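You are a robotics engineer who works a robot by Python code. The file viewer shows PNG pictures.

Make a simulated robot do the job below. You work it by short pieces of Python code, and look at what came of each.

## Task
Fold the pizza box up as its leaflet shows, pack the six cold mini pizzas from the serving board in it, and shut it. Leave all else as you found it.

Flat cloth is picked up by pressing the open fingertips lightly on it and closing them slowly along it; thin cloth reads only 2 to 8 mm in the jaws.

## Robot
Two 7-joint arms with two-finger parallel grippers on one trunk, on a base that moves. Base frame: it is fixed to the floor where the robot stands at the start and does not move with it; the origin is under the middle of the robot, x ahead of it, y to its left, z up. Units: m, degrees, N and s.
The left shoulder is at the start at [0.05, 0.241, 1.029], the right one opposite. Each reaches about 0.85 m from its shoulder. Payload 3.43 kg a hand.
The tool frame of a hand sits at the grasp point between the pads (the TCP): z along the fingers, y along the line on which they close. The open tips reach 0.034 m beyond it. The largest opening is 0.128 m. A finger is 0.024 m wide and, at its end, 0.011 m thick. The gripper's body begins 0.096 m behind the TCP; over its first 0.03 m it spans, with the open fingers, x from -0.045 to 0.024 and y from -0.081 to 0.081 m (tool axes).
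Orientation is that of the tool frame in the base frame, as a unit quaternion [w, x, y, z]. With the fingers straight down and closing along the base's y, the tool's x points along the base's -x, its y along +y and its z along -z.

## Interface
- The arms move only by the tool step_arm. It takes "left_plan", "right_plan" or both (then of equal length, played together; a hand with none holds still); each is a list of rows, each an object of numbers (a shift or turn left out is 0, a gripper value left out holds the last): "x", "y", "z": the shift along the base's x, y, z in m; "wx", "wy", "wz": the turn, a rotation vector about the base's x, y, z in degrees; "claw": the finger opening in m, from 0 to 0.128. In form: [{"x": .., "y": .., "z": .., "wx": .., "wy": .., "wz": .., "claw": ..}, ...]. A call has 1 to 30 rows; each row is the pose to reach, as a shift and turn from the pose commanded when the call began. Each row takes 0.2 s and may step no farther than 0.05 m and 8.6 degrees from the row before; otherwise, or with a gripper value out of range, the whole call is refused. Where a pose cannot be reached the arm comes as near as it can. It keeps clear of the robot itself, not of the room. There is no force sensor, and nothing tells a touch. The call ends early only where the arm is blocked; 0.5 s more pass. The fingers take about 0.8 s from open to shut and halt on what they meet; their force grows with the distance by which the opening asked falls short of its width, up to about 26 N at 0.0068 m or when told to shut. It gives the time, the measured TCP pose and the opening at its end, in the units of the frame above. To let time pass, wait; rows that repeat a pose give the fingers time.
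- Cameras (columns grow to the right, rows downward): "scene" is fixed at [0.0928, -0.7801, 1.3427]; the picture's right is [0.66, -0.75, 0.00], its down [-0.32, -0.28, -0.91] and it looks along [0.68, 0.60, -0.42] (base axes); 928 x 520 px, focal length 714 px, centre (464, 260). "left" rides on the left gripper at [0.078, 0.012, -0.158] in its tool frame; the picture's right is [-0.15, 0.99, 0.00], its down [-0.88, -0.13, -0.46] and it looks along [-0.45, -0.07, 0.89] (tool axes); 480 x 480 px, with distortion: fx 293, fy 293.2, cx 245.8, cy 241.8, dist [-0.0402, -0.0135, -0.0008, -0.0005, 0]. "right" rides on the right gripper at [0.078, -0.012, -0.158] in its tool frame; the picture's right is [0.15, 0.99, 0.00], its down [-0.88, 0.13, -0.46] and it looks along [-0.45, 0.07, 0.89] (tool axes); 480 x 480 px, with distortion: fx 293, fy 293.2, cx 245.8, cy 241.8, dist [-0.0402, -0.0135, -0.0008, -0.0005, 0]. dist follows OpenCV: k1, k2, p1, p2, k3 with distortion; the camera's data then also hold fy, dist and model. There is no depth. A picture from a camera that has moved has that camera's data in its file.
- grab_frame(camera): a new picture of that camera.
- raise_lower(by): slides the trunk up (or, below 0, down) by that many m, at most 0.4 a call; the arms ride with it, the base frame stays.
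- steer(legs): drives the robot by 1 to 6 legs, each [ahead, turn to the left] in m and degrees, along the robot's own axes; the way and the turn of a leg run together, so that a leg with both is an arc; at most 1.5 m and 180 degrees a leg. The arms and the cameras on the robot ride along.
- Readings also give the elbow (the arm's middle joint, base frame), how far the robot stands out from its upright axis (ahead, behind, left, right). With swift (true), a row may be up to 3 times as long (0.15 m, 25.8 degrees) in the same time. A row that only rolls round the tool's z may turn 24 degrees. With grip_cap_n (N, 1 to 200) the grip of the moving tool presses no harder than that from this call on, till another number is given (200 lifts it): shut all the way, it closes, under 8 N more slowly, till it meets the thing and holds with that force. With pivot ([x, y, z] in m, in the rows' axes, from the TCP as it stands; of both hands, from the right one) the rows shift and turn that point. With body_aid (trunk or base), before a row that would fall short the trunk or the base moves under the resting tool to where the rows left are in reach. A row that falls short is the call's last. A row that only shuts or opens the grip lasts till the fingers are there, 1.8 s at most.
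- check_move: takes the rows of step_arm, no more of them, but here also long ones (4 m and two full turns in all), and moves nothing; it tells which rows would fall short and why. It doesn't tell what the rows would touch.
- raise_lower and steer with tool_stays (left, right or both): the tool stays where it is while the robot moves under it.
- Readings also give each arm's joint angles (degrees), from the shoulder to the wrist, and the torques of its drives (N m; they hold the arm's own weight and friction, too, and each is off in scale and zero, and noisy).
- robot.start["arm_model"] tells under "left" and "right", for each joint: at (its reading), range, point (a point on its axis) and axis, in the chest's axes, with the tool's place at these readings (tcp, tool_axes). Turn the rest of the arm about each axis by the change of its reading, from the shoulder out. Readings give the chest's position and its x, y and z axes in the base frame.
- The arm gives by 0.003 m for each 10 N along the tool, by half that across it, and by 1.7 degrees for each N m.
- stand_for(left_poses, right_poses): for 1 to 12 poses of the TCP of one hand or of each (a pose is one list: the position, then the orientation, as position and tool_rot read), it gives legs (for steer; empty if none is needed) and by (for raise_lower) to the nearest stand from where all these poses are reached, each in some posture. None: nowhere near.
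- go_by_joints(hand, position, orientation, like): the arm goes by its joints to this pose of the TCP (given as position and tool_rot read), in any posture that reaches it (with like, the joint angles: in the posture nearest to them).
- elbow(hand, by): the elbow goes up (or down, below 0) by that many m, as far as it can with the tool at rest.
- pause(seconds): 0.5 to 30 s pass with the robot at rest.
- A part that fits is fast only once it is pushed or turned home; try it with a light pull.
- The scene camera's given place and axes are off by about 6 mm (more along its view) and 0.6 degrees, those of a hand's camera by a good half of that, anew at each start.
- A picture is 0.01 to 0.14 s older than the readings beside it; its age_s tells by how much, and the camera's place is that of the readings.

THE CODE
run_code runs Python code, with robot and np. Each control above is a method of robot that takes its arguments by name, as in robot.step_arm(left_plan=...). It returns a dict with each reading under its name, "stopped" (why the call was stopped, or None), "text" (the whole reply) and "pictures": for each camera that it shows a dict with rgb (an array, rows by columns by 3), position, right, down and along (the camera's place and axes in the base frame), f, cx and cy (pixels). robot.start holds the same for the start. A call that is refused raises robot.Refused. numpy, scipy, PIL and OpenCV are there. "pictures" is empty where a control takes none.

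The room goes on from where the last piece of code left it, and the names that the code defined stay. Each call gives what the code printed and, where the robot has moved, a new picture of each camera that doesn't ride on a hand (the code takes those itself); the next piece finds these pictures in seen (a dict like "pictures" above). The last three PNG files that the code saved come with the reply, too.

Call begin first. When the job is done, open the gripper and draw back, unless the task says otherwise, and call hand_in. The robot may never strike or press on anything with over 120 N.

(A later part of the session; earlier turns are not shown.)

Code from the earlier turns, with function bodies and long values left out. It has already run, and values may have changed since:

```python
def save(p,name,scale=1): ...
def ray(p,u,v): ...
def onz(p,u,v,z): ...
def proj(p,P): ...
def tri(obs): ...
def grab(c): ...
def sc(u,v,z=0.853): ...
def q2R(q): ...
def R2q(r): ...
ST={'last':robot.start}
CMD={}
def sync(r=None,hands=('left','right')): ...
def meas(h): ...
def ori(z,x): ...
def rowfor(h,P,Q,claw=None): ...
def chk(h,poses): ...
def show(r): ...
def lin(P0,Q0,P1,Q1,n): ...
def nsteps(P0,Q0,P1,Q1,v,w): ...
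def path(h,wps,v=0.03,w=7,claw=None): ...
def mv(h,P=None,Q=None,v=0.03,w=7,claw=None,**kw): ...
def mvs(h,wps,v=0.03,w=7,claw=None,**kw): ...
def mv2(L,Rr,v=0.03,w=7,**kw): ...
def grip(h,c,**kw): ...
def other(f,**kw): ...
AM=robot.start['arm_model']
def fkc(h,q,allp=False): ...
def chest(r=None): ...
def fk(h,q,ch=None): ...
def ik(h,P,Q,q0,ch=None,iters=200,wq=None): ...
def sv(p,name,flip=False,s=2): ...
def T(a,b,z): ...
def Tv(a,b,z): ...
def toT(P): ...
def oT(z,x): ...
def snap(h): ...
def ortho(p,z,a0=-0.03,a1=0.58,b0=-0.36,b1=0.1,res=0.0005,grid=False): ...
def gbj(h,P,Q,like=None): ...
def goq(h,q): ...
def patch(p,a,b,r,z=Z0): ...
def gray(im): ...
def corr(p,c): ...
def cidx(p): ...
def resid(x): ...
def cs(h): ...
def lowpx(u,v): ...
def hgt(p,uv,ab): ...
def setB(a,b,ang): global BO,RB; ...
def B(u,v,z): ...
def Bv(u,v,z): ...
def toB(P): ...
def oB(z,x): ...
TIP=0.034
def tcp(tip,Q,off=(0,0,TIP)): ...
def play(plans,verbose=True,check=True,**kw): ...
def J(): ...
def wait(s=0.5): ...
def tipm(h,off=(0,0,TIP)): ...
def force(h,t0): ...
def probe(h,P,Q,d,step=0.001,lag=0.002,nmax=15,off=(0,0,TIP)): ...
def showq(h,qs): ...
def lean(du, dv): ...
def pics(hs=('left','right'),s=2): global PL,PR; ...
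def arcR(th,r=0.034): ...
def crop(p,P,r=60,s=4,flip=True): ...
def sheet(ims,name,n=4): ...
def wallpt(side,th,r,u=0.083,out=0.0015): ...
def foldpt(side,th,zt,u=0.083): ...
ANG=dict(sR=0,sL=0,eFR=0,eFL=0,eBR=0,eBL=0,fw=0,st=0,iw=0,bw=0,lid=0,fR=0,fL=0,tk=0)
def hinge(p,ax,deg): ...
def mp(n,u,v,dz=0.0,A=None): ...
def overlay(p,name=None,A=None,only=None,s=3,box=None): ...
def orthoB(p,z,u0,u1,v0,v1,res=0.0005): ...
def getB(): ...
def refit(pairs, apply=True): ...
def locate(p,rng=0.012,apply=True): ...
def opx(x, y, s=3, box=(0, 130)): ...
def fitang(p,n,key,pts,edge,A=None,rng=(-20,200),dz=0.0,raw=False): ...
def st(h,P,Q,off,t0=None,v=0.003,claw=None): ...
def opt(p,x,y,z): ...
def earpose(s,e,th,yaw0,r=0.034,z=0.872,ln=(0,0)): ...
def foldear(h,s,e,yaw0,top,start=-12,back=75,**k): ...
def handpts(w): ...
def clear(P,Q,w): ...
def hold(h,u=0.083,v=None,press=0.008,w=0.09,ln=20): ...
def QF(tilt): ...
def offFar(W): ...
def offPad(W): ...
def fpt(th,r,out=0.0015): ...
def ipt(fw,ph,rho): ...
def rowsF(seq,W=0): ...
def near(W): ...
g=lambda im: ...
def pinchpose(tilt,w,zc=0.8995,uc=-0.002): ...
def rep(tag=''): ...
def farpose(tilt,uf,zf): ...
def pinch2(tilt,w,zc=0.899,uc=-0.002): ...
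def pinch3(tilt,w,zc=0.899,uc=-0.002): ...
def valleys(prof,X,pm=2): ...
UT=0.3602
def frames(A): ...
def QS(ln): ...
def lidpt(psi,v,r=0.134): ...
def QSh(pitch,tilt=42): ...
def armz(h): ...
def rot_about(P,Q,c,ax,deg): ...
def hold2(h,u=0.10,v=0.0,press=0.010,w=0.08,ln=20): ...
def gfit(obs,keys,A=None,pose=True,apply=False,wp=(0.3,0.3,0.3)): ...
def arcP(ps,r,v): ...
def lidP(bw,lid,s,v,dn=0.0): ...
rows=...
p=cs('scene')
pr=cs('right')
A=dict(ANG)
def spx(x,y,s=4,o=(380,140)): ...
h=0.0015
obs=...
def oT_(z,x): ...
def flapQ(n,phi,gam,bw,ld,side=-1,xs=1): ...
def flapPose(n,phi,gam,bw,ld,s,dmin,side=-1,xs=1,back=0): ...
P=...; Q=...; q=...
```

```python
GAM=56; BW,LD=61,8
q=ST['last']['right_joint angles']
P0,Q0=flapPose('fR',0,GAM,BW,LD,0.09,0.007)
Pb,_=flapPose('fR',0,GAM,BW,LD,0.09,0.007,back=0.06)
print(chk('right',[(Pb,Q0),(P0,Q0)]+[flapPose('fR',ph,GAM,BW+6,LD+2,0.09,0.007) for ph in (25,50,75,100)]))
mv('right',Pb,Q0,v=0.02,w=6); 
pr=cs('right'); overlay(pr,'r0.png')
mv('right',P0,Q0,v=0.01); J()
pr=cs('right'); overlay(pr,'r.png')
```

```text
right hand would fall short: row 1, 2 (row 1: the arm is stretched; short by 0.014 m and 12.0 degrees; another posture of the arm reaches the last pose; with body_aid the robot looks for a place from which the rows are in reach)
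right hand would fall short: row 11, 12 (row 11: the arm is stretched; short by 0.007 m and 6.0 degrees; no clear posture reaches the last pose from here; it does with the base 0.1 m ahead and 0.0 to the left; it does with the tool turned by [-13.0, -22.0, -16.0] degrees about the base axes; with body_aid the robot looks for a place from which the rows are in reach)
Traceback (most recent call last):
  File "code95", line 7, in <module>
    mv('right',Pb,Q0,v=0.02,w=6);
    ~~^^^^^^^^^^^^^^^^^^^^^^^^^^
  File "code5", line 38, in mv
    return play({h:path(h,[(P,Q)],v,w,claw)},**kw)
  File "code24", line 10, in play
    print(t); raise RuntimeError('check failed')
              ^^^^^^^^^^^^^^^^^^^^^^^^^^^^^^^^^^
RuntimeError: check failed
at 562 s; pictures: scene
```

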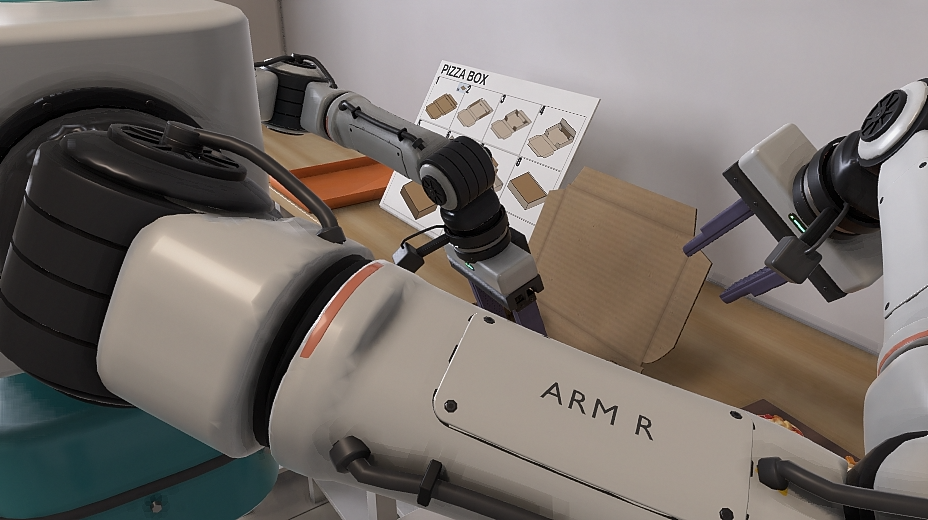

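```python
GAM=54; BW,LD=70,11
Pt,Q0=flapPose('fR',0,GAM,BW,LD,0.09,0.007)
dl=lidP(60,7,0.095,0)-lidP(BW,LD,0.095,0)
P0=Pt+dl; Pb=P0+Bv(-0.003,-0.05,0)
print(toB(P0),toB(Pb))
print(chk('right',[(Pb,Q0),(P0,Q0),(Pt,Q0)]+[flapPose('fR',ph,GAM,BW,LD,0.09,0.007) for ph in (25,50,75,100)]))
mv('right',Pb,Q0,v=0.02,w=6,claw=0.055); 
pr=cs('right'); overlay(pr,'r0.png')
mv('right',P0,Q0,v=0.01); J()
pr=cs('right'); overlay(pr,'r.png')
```

```text
[ 0.2257 -0.1448  1.0042] [ 0.2227 -0.1948  1.0042]
every row is in reach
t=565.4 | l [ 0.6942 -0.3403  0.8982] w=0.0801 err=[-3.1 -1.7  9.6] 0.6deg | r [ 0.7554 -0.5729  1.0049] w=0.0549 err=[-0.6 -0.5  0.7] 0.3deg
t=567.1 | l [ 0.6942 -0.3403  0.8982] w=0.0801 err=[-3.1 -1.7  9.6] 0.6deg | r [ 0.7711 -0.5265  1.005 ] w=0.0549 err=[-1.8 -1.3  0.8] 0.2deg
L [76.5, 25.1, -94.0, 105.2, 55.4, -80.2, 81.0] R [75.9, 18.8, -59.4, 44.7, 98.2, -91.0, -63.2]
at 567 s; pictures: scene, r0.png, r.png
```

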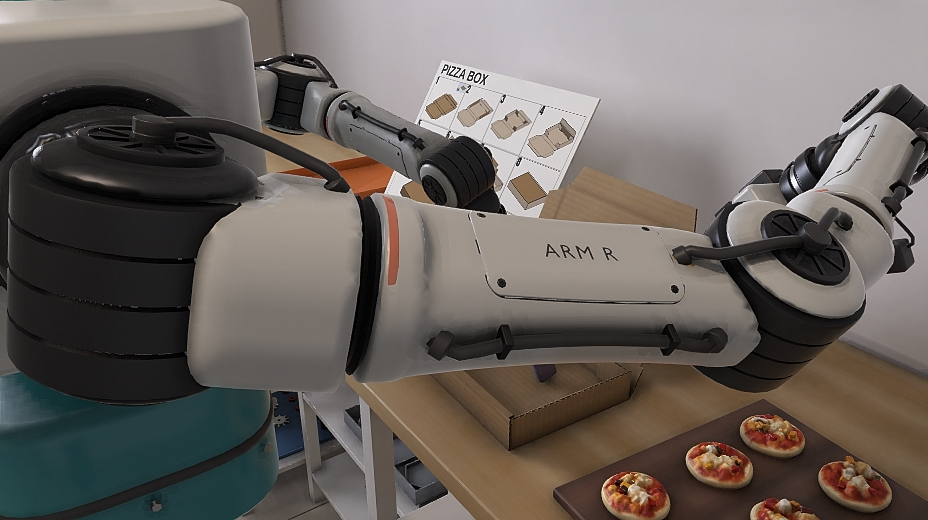

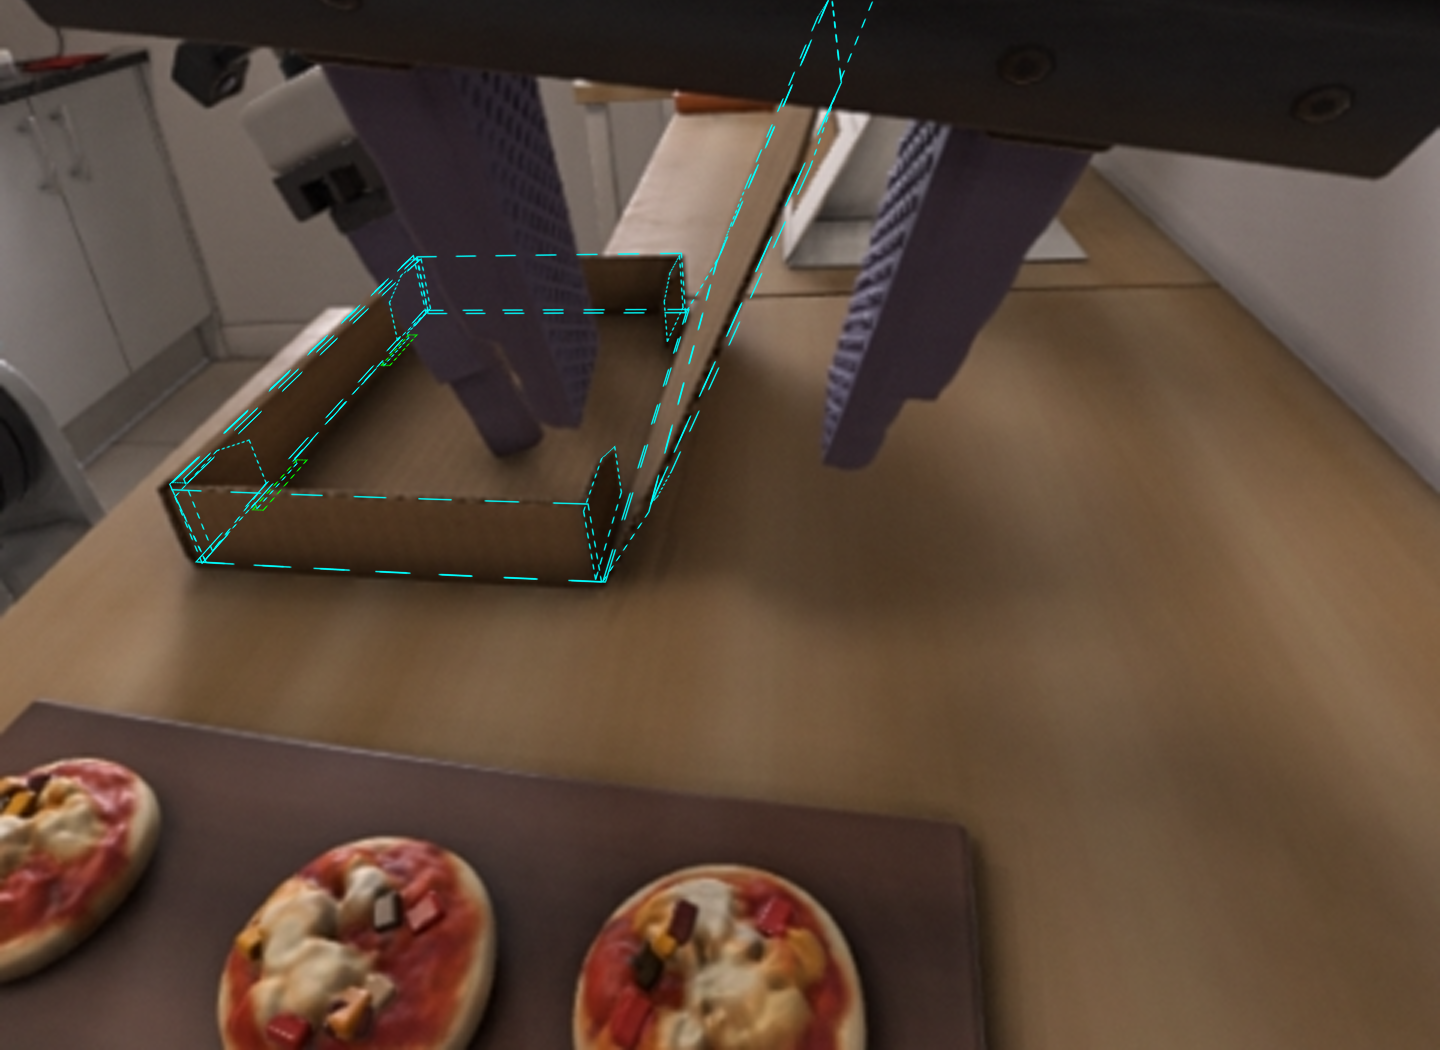

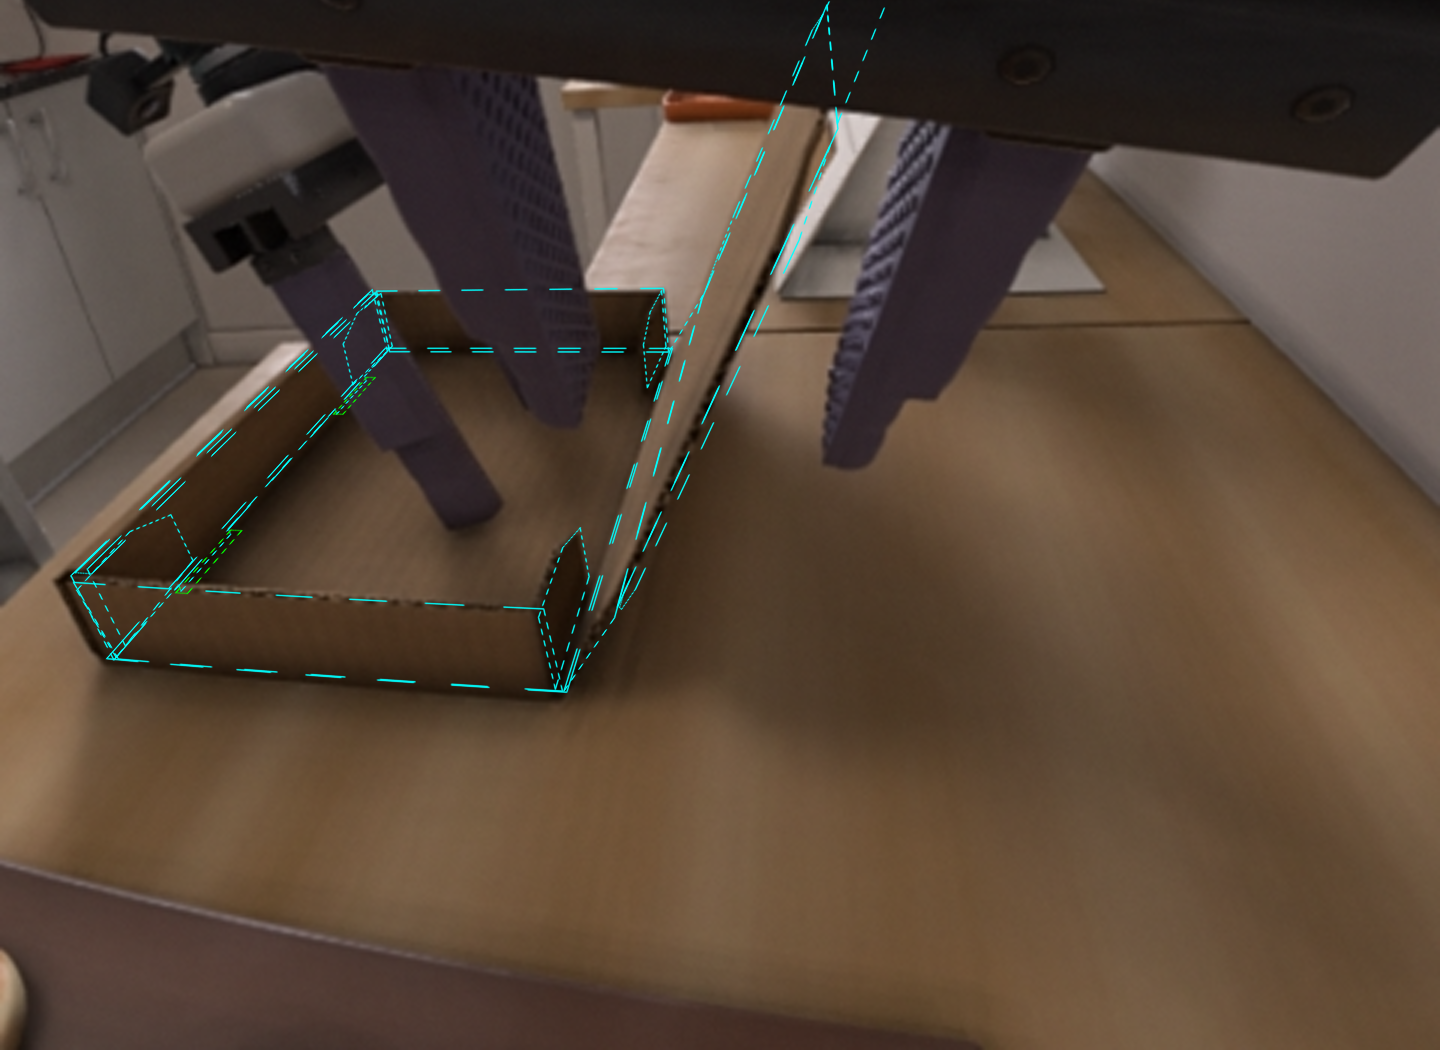

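```python
rows=[(P0+(Pt-P0)*f,Q0,0.055-0.04*f) for f in np.linspace(0.125,1,8)]
play({'right':rows},verbose=False); grip('right',0.0,grip_cap_n=200)
print(ST['last']['right_width'])
t0R=np.array(ST['last']['right_joint torques'])
pr=cs('right'); A=dict(ANG);A.update(bw=BW,lid=LD); overlay(pr,'r0.png',A)
rows=[flapPose('fR',ph,GAM,BW,LD,0.09,0.007)+(None,) for ph in np.arange(4,53,4)]
play({'right':rows}); print(RB.inv().apply(force('right',t0R)))
pr=cs('right'); A['fR']=52; overlay(pr,'r.png',A)
```

```text
t=569.9 | l [ 0.6943 -0.3404  0.8982] w=0.0801 err=[-3.  -1.8  9.6] 0.6deg | r [ 0.7442 -0.5179  1.0128] w=0.0021 err=[-1.6 -0.6 -0.6] 0.2deg
0.0021
t=572.9 | l [ 0.6946 -0.3403  0.8982] w=0.0801 err=[-2.7 -1.7  9.6] 0.6deg | r [ 0.7214 -0.4978  1.0171] w=0.0021 err=[-1.2 -1.9 -0.7] 0.2deg
[-5.3805 -3.2984  4.1473]
at 573 s; pictures: scene, r0.png, r.png
```

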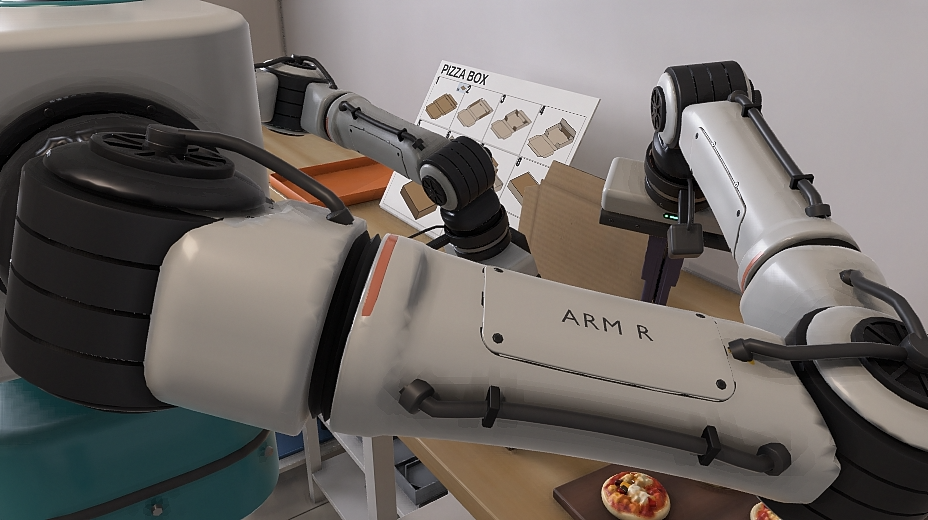

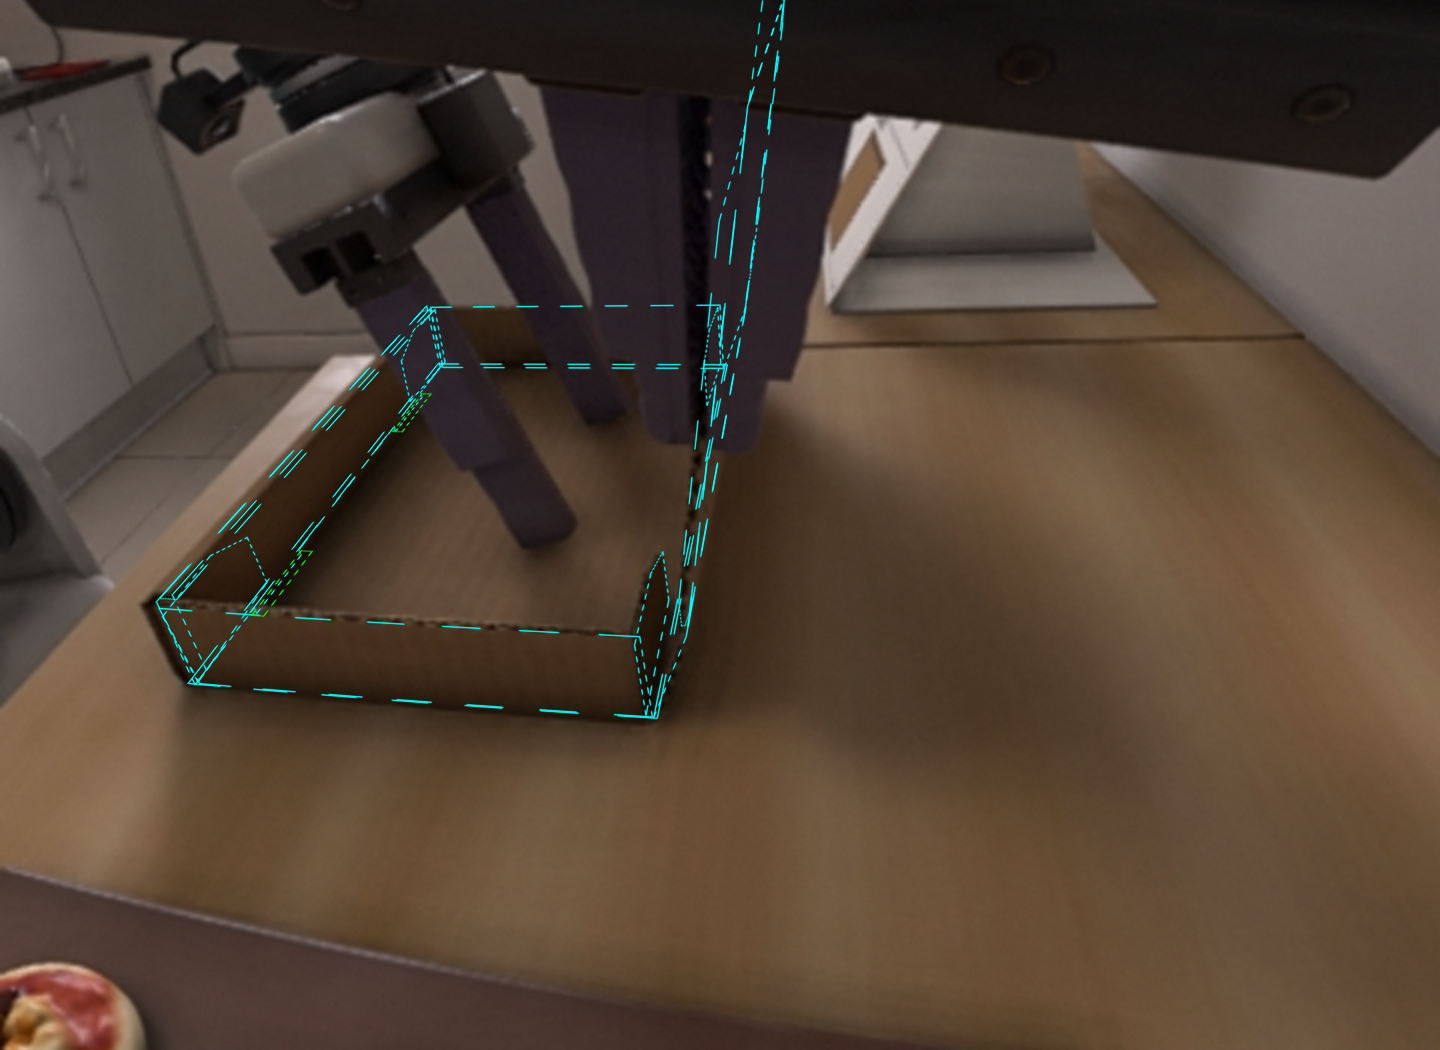

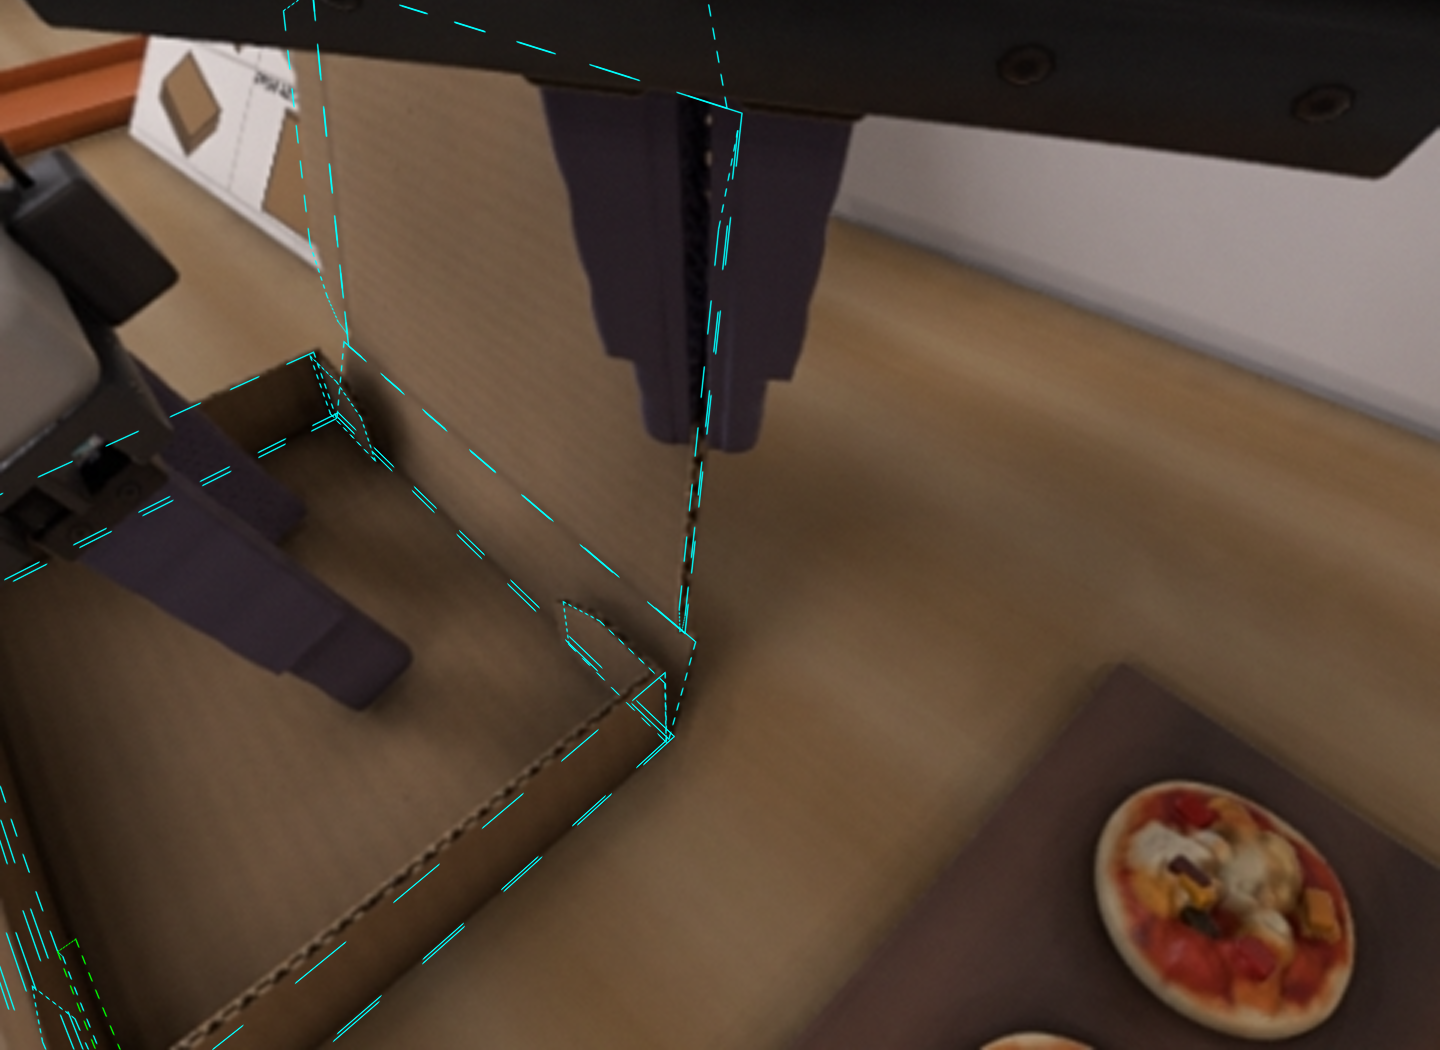

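```python
rows=[flapPose('fR',ph,GAM,BW-(ph-52)/51*6,LD-(ph-52)/51*2,0.09,0.007)+(None,) for ph in np.linspace(56,103,13)]
play({'right':rows}); J()
pr=cs('right'); A.update(fR=103,bw=BW-6,lid=LD-2); overlay(pr,'r0.png',A)
rows=[flapPose('fR',103-36*f,GAM,64-4*f,9-2*f,0.09,0.007)+(None,) for f in np.linspace(0.1,1,10)]
play({'right':rows}); grip('right',0.03)
P,Q=CMD['right']; mv('right',P+Q.apply([0,0,-0.05]),Q,v=0.015)
pr=cs('right'); A.update(fR=66,bw=60,lid=7); overlay(pr,'r.png',A)
```

```text
t=575.9 | l [ 0.6949 -0.3402  0.8982] w=0.0801 err=[-2.4 -1.6  9.6] 0.6deg | r [ 0.7443 -0.4739  1.0197] w=0.0021 err=[-0.4 -3.3  1.3] 0.2deg
L [76.8, 25.1, -93.8, 105.4, 55.6, -80.6, 81.3] R [80.0, 11.6, -72.4, 81.3, 57.5, -103.1, 74.5]
t=578.3 | l [ 0.6951 -0.3401  0.8982] w=0.0801 err=[-2.2 -1.5  9.6] 0.6deg | r [ 0.7549 -0.4978  1.0167] w=0.0021 err=[ 0.2 -1.   1. ] 0.2deg
t=579.6 | l [ 0.6951 -0.3401  0.8982] w=0.0801 err=[-2.2 -1.5  9.6] 0.6deg | r [ 0.7536 -0.498   1.0163] w=0.0302 err=[-1.1 -1.2  0.6] 0.2deg
t=580.8 | l [ 0.6951 -0.3401  0.8982] w=0.0801 err=[-2.2 -1.5  9.6] 0.7deg | r [ 0.7407 -0.5075  1.065 ] w=0.0302 err=[-2.1 -2.2  1.5] 0.2deg
at 581 s; pictures: scene, r0.png, r.png
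```

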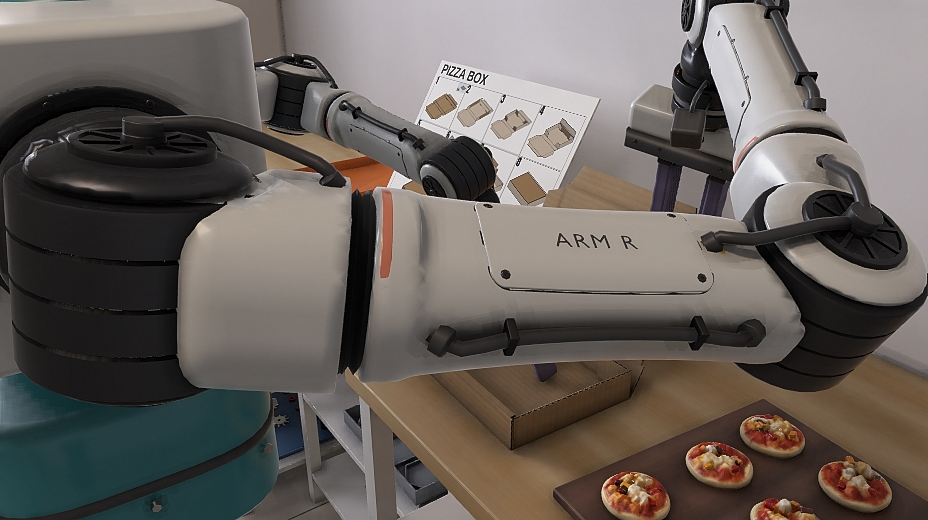

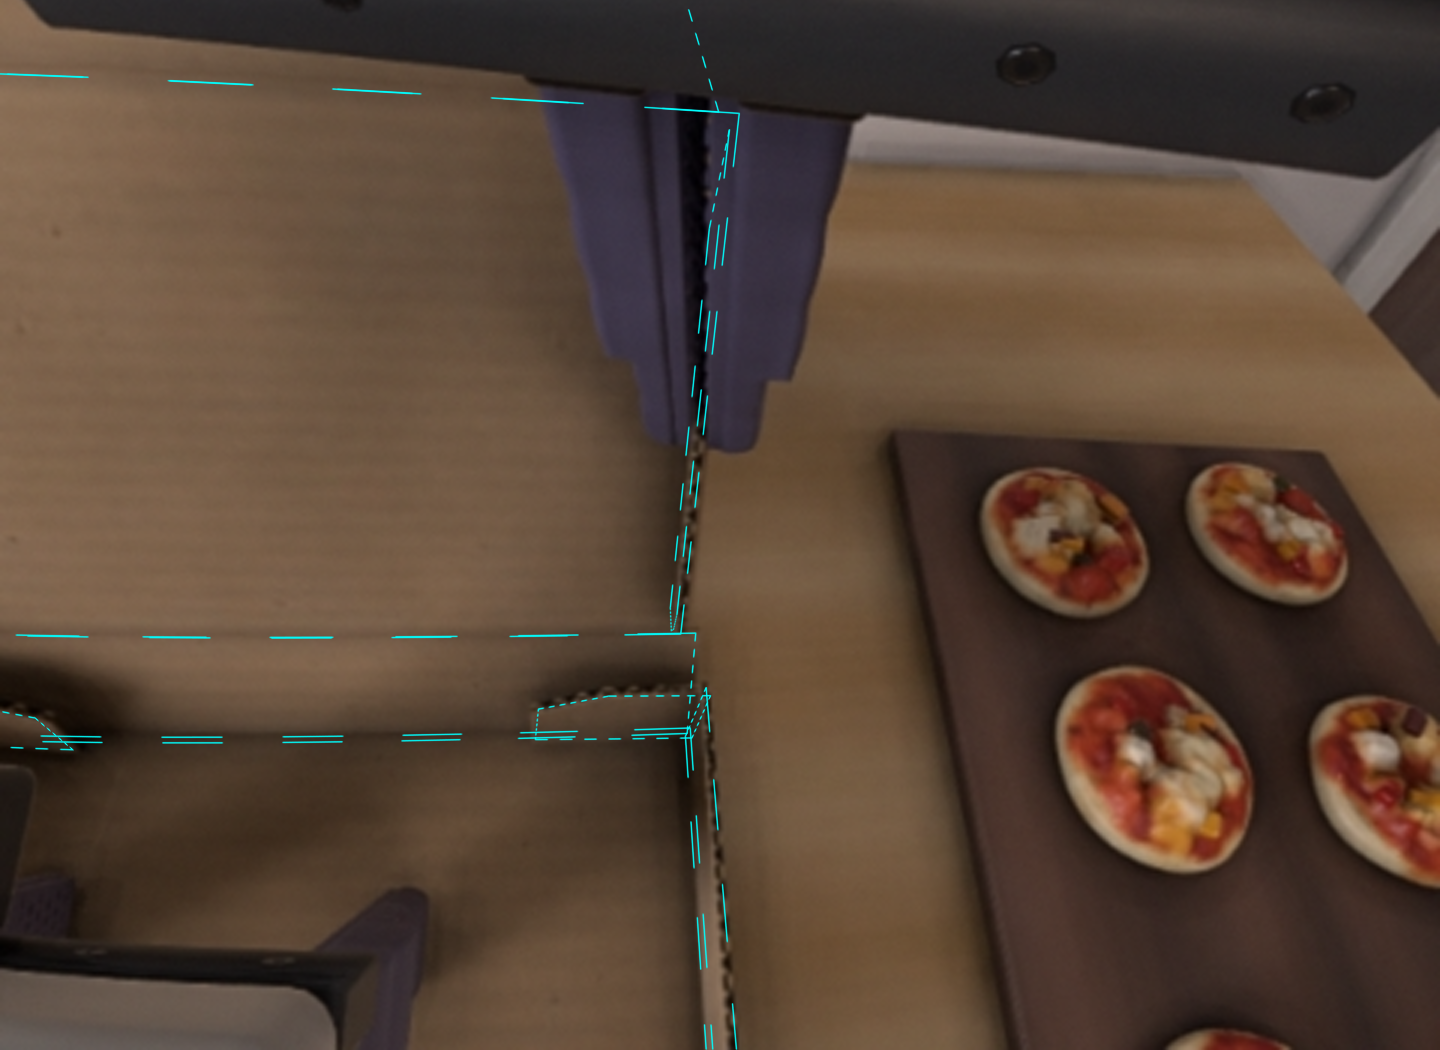

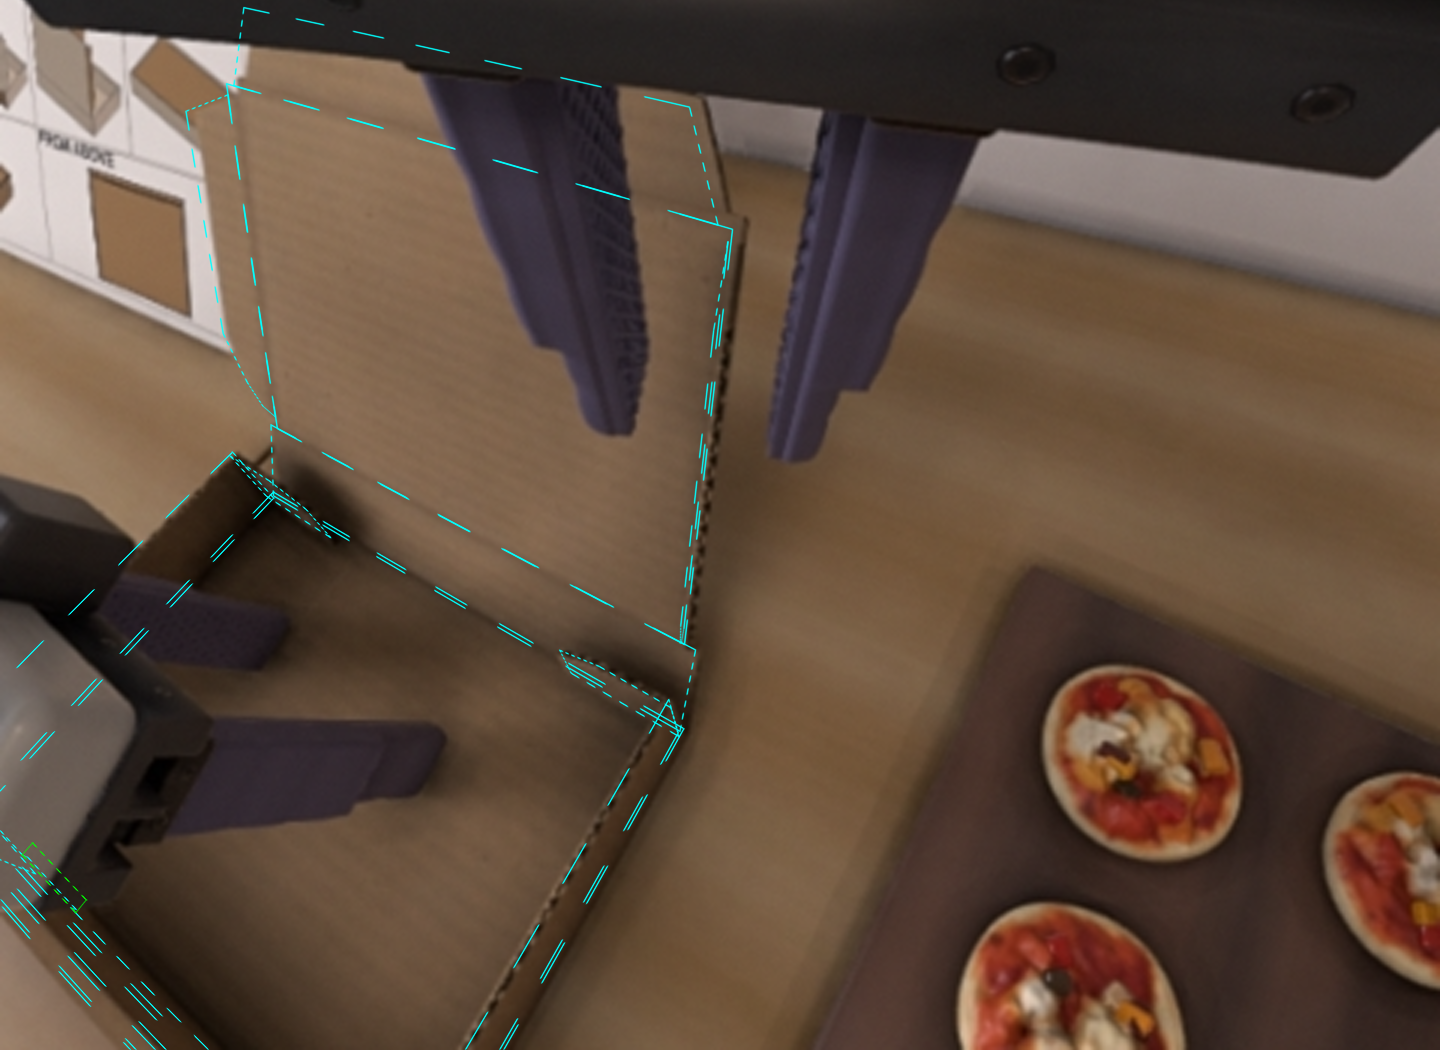

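```python
ANG.update(fR=65,bw=59,lid=6)
for gam,bw,ld in [(54,70,11),(60,74,13),(66,74,13)]:
    q=ST['last']['left_joint angles']
    print('gam',gam)
    for ph in [100,75,50,25,0]:
        P,Q=flapPose('fL',ph,gam,bw,ld,0.09,0.007)
        q,e=ik('left',P,Q,q); print(ph,toB(P),q.round(0),round(e,4),{k:float(v) for k,v in clear(P,Q,0.03).items()})
    P=P+lidP(59,6,0.095,0)-lidP(bw,ld,0.095,0)
    for dv in (0,0.035):
        q,e=ik('left',P+Bv(0,dv,0),Q,q); print('rest',dv,toB(P),q.round(0),round(e,4),{k:float(v) for k,v in clear(P+Bv(0,dv,0),Q,0.055).items()})
print('tuck')
for xs in (1,-1):
  for gam in (50,62):
    q=ST['last']['right_joint angles']
    for ph in [0,30,60,90,120]:
        bw,ld=(70,11) if ph==0 else (64,8)
        P,Q=flapPose('tk',ph,gam,bw,ld,-0.03,0.010,xs=xs)
        q,e=ik('right',P,Q,q); print(xs,gam,ph,toB(P),q.round(0),round(e,4),'cam',toB(P+Q.apply([0.09,0,-0.158])))
```

```text
gam 54
100 [0.1622 0.1022 1.0189] [ 88.  35. -87. 105.  62. -89.  79.] 0.0 {'leaf': 0.092, 'wall': 0.281, 'body_z': 0.228}
75 [0.1628 0.1179 1.0188] [ 86.  47. -85. 108.  70. -73.  48.] 0.0 {'leaf': 0.087, 'wall': 0.277, 'body_z': 0.227}
50 [0.17   0.1318 1.0177] [ 84.  52. -82.  99.  89. -64.   8.] 0.0 {'leaf': 0.076, 'wall': 0.244, 'body_z': 0.218}
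25 [0.1823 0.1414 1.0158] [ 81.  48. -77.  81. 107. -72. -34.] 0.0 {'leaf': 0.068, 'wall': 0.203, 'body_z': 0.208}
0 [0.1974 0.1448 1.0134] [ 81.  34. -75.  53. 115. -90. -69.] 0.0001 {'leaf': 0.034, 'wall': 0.164, 'body_z': 0.199}
rest 0 [0.2293 0.1448 1.0025] [ 83.  24. -76.  33. 114. -93. -79.] 0.0001 {'leaf': 0.001, 'wall': 0.132, 'body_z': 0.188}
rest 0.035 [0.2293 0.1448 1.0025] [ 84.  24. -76.  26. 114. -97. -84.] 0.0002 {'leaf': -0.0, 'wall': 0.131, 'body_z': 0.188}
gam 60
100 [0.1494 0.1026 1.0192] [ 88.  37. -87. 109.  62. -89.  81.] 0.0 {'leaf': 0.102, 'wall': 0.293, 'body_z': 0.23}
75 [0.15   0.1173 1.0191] [ 87.  47. -85. 111.  69. -75.  50.] 0.0 {'leaf': 0.098, 'wall': 0.29, 'body_z': 0.23}
50 [0.1568 0.1303 1.0188] [ 85.  53. -83. 104.  84. -66.  12.] 0.0002 {'leaf': 0.088, 'wall': 0.26, 'body_z': 0.227}
25 [0.1684 0.1393 1.0182] [ 83.  50. -80.  89. 101. -70. -28.] 0.0 {'leaf': 0.08, 'wall': 0.223, 'body_z': 0.224}
0 [0.1828 0.1425 1.0174] [ 83.  40. -78.  68. 110. -84. -63.] 0.0 {'leaf': 0.062, 'wall': 0.194, 'body_z': 0.221}
rest 0 [0.2271 0.1425 1.0047] [ 84.  30. -79.  49. 110. -86. -72.] 0.0 {'leaf': 0.017, 'wall': 0.15, 'body_z': 0.208}
rest 0.035 [0.2271 0.1425 1.0047] [ 84.  32. -78.  46. 110. -88. -76.] 0.0 {'leaf': 0.013, 'wall': 0.149, 'body_z': 0.208}
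gam 66
100 [0.152  0.1031 1.0206] [ 88.  35. -85. 103.  69. -90.  76.] 0.0 {'leaf': 0.101, 'wall': 0.293, 'body_z': 0.239}
75 [0.1526 0.1166 1.0206] [ 87.  44. -84. 105.  75. -80.  46.] 0.0 {'leaf': 0.098, 'wall': 0.287, 'body_z': 0.238}
50 [0.1589 0.1286 1.0203] [ 86.  48. -81.  99.  86. -74.  11.] 0.0 {'leaf': 0.088, 'wall': 0.249, 'body_z': 0.235}
25 [0.1696 0.1369 1.0197] [ 84.  46. -79.  87.  98. -77. -25.] 0.0 {'leaf': 0.08, 'wall': 0.217, 'body_z': 0.233}
0 [0.1829 0.1398 1.019 ] [ 84.  38. -78.  69. 105. -87. -59.] 0.0 {'leaf': 0.066, 'wall': 0.194, 'body_z': 0.23}
rest 0 [0.2272 0.1398 1.0063] [ 85.  28. -78.  50. 104. -88. -68.] 0.0 {'leaf': 0.021, 'wall': 0.15, 'body_z': 0.217}
rest 0.035 [0.2272 0.1398 1.0063] [ 85.  31. -78.  48. 104. -90. -73.] 0.0 {'leaf': 0.014, 'wall': 0.149, 'body_z': 0.217}
tuck
1 50 0 [ 0.2098 -0.056   1.0915] [ 73.  14. -45.  55.  97. -89. 129.] 0.0 cam [ 0.2365 -0.1192  1.2599]
1 50 30 [ 0.2225 -0.056   1.0839] [ 67.  20. -45.  72.  89. -76. 123.] 0.0 cam [ 0.187  -0.1192  1.2507]
1 50 60 [ 0.2037 -0.056   1.0743] [ 53.  30. -46.  98.  72. -54. 117.] 0.0 cam [ 0.0897 -0.1192  1.201 ]
1 50 90 [ 0.1923 -0.056   1.0567] [ 39.  34. -47. 107.  52. -28. 104.] 0.0 cam [ 0.0301 -0.1192  1.1094]
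1 50 120 [ 0.1912 -0.056   1.0356] [ 35.  35. -57.  98.  42.   7.  87.] 0.0 cam [ 0.0244 -0.1192  1.0002]
1 62 0 [ 0.2091 -0.06    1.087 ] [ 66.  18. -41.  59. 104. -83. 125.] 0.0 cam [ 0.2332 -0.1573  1.2388]
1 62 30 [ 0.2234 -0.06    1.0794] [ 61.  21. -40.  69.  98. -72. 112.] 0.0001 cam [ 0.1915 -0.1573  1.2297]
1 62 60 [ 0.2068 -0.06    1.0709] [ 48.  27. -38.  89.  90. -55.  95.] 0.0001 cam [ 0.104  -0.1573  1.1851]
1 62 90 [ 0.1966 -0.06    1.0553] [ 35.  28. -34.  96.  89. -39.  62.] 0.0 cam [ 0.0505 -0.1573  1.1027]
1 62 120 [ 0.1956 -0.06    1.0366] [ 23.  18. -24.  89. 107. -39.   5.] 0.0 cam [ 0.0453 -0.1573  1.0046]
-1 50 0 [ 0.2098 -0.056   1.0915] [ 74.  15. -49.  54. 101. -87. -51.] 0.0001 cam [ 0.2149 -0.2349  1.1238]
-1 50 30 [ 0.2225 -0.056   1.0839] [ 68.  22. -49.  72.  92. -73. -57.] 0.0 cam [ 0.2157 -0.2349  1.1158]
-1 50 60 [ 0.2037 -0.056   1.0743] [ 56.  32. -50.  98.  74. -51. -62.] 0.0 cam [ 0.1819 -0.2349  1.0986]
-1 50 90 [ 0.1923 -0.056   1.0567] [ 42.  36. -51. 107.  51. -26. -72.] 0.0 cam [ 0.1613 -0.2349  1.0667]
-1 50 120 [ 0.1912 -0.056   1.0356] [ 34.  35. -56.  98.  35.   7. -87.] 0.0 cam [ 0.1593 -0.2349  1.0289]
-1 62 0 [ 0.2091 -0.06    1.087 ] [ 67.  19. -43.  58. 107. -81. -55.] 0.0 cam [ 0.2083 -0.2418  1.0818]
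-1 62 30 [ 0.2234 -0.06    1.0794] [ 62.  22. -42.  69. 101. -71. -68.] 0.0001 cam [ 0.2245 -0.2418  1.0743]
-1 62 60 [ 0.2068 -0.06    1.0709] [ 49.  29. -40.  89.  91. -53. -85.] 0.0001 cam [ 0.2103 -0.2418  1.067 ]
-1 62 90 [ 0.1966 -0.06    1.0553] [  36.   29.  -36.   96.   91.  -37. -118.] 0.0 cam [ 0.2016 -0.2418  1.0536]
-1 62 120 [ 0.1956 -0.06    1.0366] [  20.    5.   -9.   90.   90.  -52. -170.] 0.0045 cam [ 0.2008 -0.2418  1.0377]
at 581 s; pictures: none, as the robot has not moved
```

```python
GAM=50; BW,LD=70,11; VT=-0.04
Pt,Q0=flapPose('tk',0,GAM,BW,LD,VT,0.010,xs=-1)
dl=lidP(59,6,0.178,0)-lidP(BW,LD,0.178,0)
P0=Pt+dl; Pb=P0+Bv(0.008,-0.02,0.04)
P,Q=CMD['right']; P1=P+Bv(-0.01,-0.02,0.05)
print(toB(P1),toB(P0),toB(Pb))
print(chk('right',[(P1,Q),(Pb,Q0),(P0,Q0),(Pt,Q0)]+[flapPose('tk',ph,GAM,64,8,VT,0.010,xs=-1) for ph in (30,60,90,121)]))
mvs('right',[(P1,Q),(Pb,Q0)],v=0.02,w=6,claw=0.05); J()
pr=cs('right'); overlay(pr,'r0.png')
```

```text
[ 0.1812 -0.1542  1.1135] [ 0.2638 -0.066   1.0739] [ 0.2718 -0.086   1.1139]
right hand would fall short: row 2 (row 2: the arm is stretched; short by 0.005 m and 3.0 degrees; another posture of the arm reaches the last pose; with body_aid the robot looks for a place from which the rows are in reach)
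right hand would fall short: row 15 (row 15: the arm is stretched; short by 0.005 m and 3.0 degrees; no clear posture reaches the last pose from here; it does with the base 0.1 m ahead and 0.0 to the left; it does with the tool turned by [-4.0, -9.0, -11.0] degrees about the base axes; with body_aid the robot looks for a place from which the rows are in reach)
Traceback (most recent call last):
  File "code100", line 9, in <module>
    mvs('right',[(P1,Q),(Pb,Q0)],v=0.02,w=6,claw=0.05); J()
    ~~~^^^^^^^^^^^^^^^^^^^^^^^^^^^^^^^^^^^^^^^^^^^^^^^
  File "code5", line 40, in mvs
    return play({h:path(h,wps,v,w,claw)},**kw)
  File "code24", line 10, in play
    print(t); raise RuntimeError('check failed')
              ^^^^^^^^^^^^^^^^^^^^^^^^^^^^^^^^^^
RuntimeError: check failed
at 581 s; pictures: scene
```

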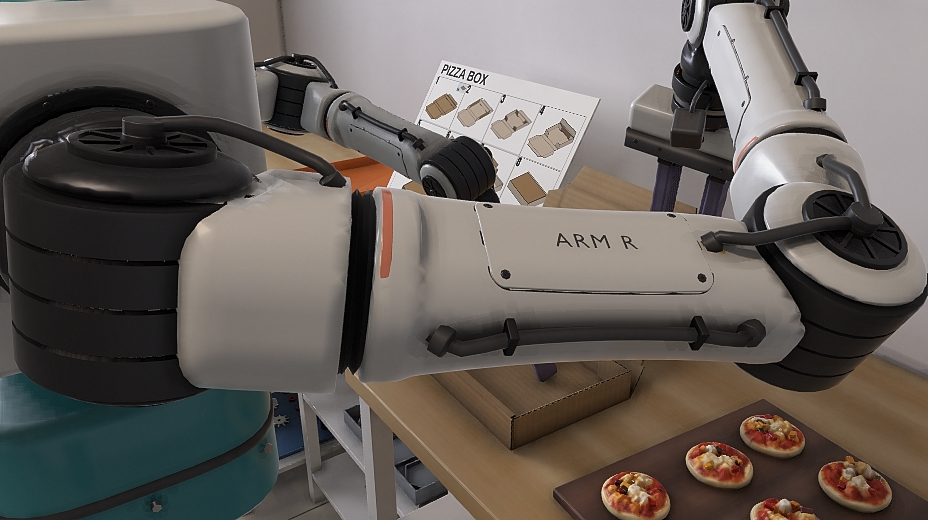

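```python
_,Qa=flapPose('tk',12,GAM,BW,LD,VT,0.010,xs=-1)
tipA=lidP(59,6,0.156+0.019,VT)+Bv(0.002,0,0)
P0=tcp(tipA,Qa,(0,0,TIP)); Pb=P0+Bv(0.002,-0.015,0.04)
print(chk('right',[(P1,Q),(Pb,Qa),(P0,Qa),(Pt,Q0)]+[flapPose('tk',ph,GAM,64,8,VT,0.010,xs=-1) for ph in (30,60,90,121)]))
mvs('right',[(P1,Q),(Pb,Qa)],v=0.02,w=6,claw=0.05); J()
pr=cs('right'); overlay(pr,'r0.png')
```

```text
every row is in reach
t=584.5 | l [ 0.6951 -0.3402  0.8982] w=0.0801 err=[-2.2 -1.6  9.6] 0.7deg | r [ 0.8251 -0.4759  1.117 ] w=0.0503 err=[-1.1 -1.5  2.4] 0.5deg
L [76.8, 25.1, -93.7, 105.4, 55.6, -80.7, 81.4] R [80.1, 13.3, -46.5, 43.1, 97.0, -86.3, -65.2]
at 584 s; pictures: scene, r0.png
```

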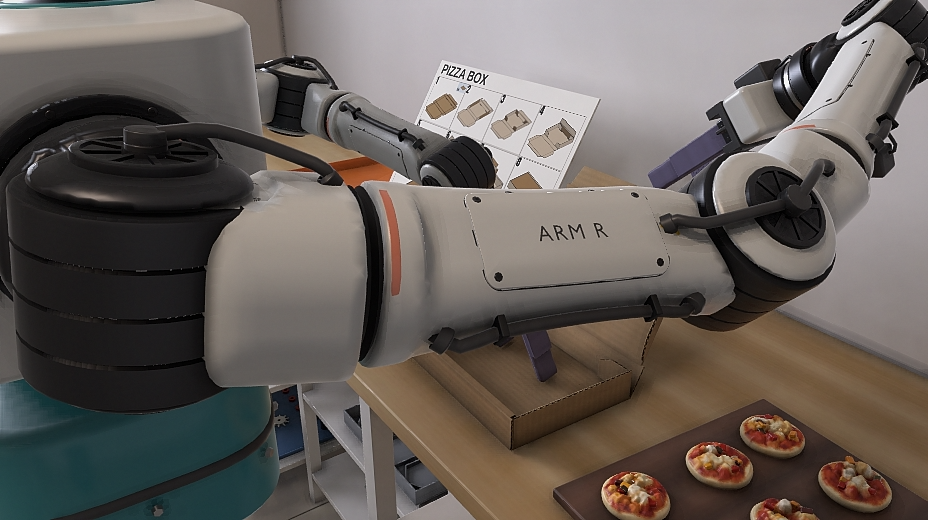

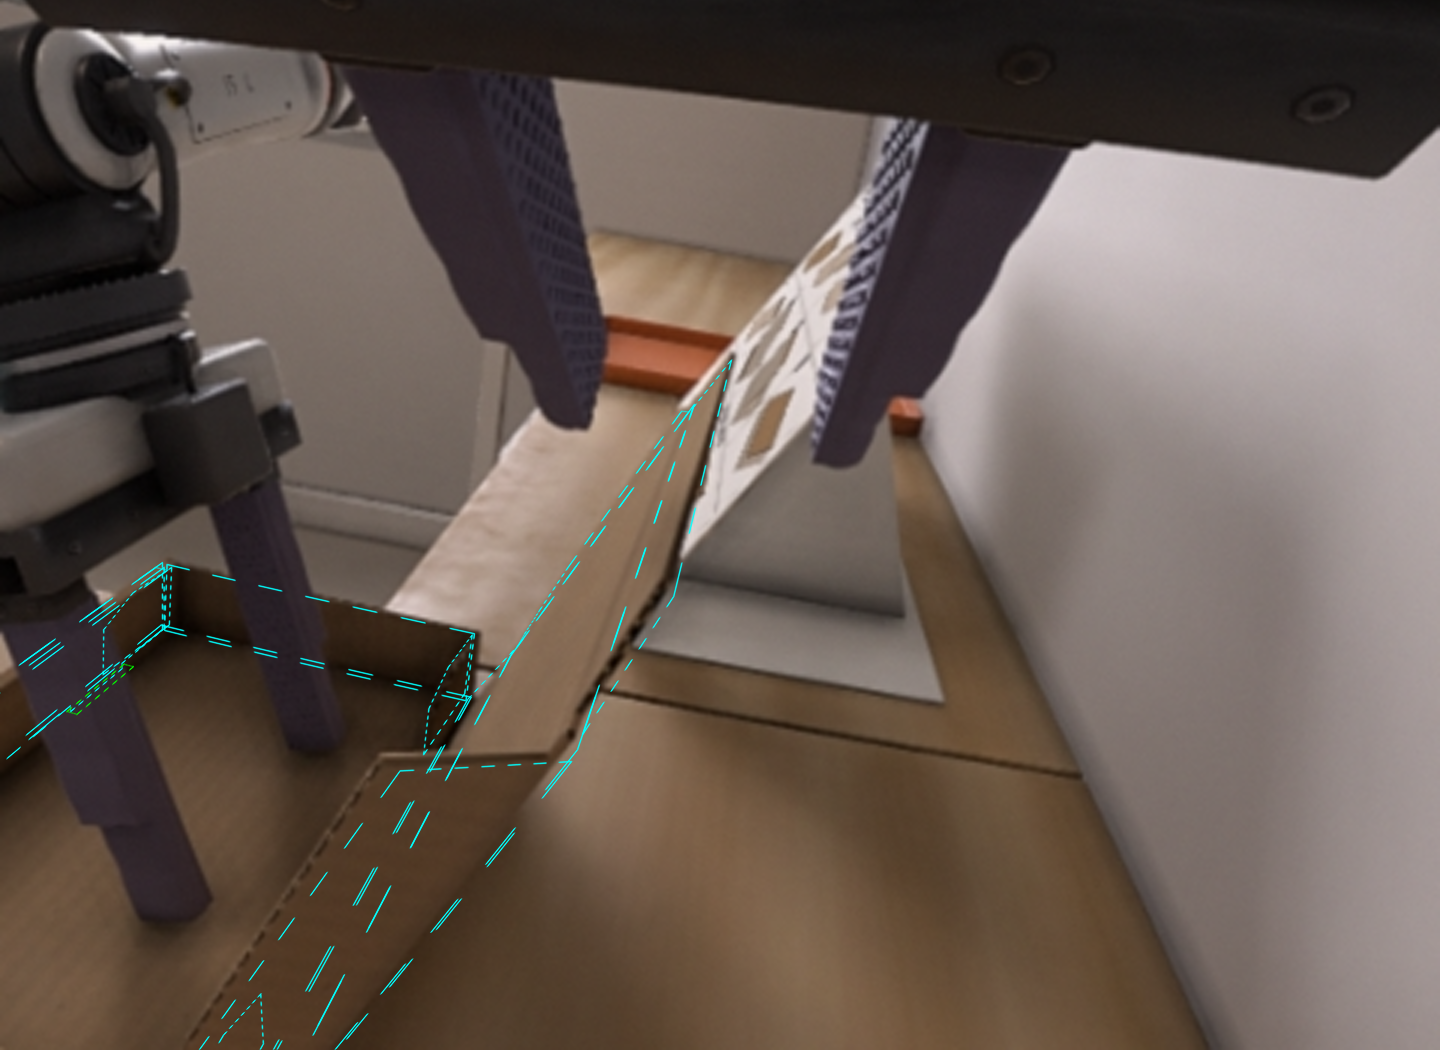

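```python
mv('right',P0,Qa,v=0.01,verbose=False)
# follow the arc of the lid while closing
rows=[]
for f in np.linspace(0.1,1,10):
    bw,ld=59+(BW-59)*f,6+(LD-6)*f
    _,Qf=flapPose('tk',12*(1-f),GAM,BW,LD,VT,0.010,xs=-1)
    rows.append((tcp(lidP(bw,ld,0.156+0.0188,VT),Qf,(0,0,TIP)),Qf,0.05-0.036*f))
play({'right':rows},verbose=False); grip('right',0.0)
pr=cs('right'); A=dict(ANG);A.update(bw=BW,lid=LD); overlay(pr,'r0.png',A)
rows=[flapPose('tk',ph,GAM,BW-4*ph/60,LD+0*ph/60,VT,0.010,xs=-1)+(None,) for ph in np.arange(4,61,4)]
play({'right':rows}); 
pr=cs('right'); A.update(tk=60,bw=BW-4); overlay(pr,'r.png',A)
```

```text
t=589.3 | l [ 0.6951 -0.3403  0.8982] w=0.0801 err=[-2.2 -1.7  9.6] 0.7deg | r [ 0.7782 -0.4472  1.0916] w=0.0020 err=[-1.7 -2.   0.1] 0.1deg
t=592.7 | l [ 0.6951 -0.3403  0.8982] w=0.0801 err=[-2.2 -1.7  9.6] 0.7deg | r [ 0.7573 -0.4394  1.0776] w=0.0021 err=[-0.6 -0.7  1.6] 0.6deg
at 593 s; pictures: scene, r0.png, r.png
```

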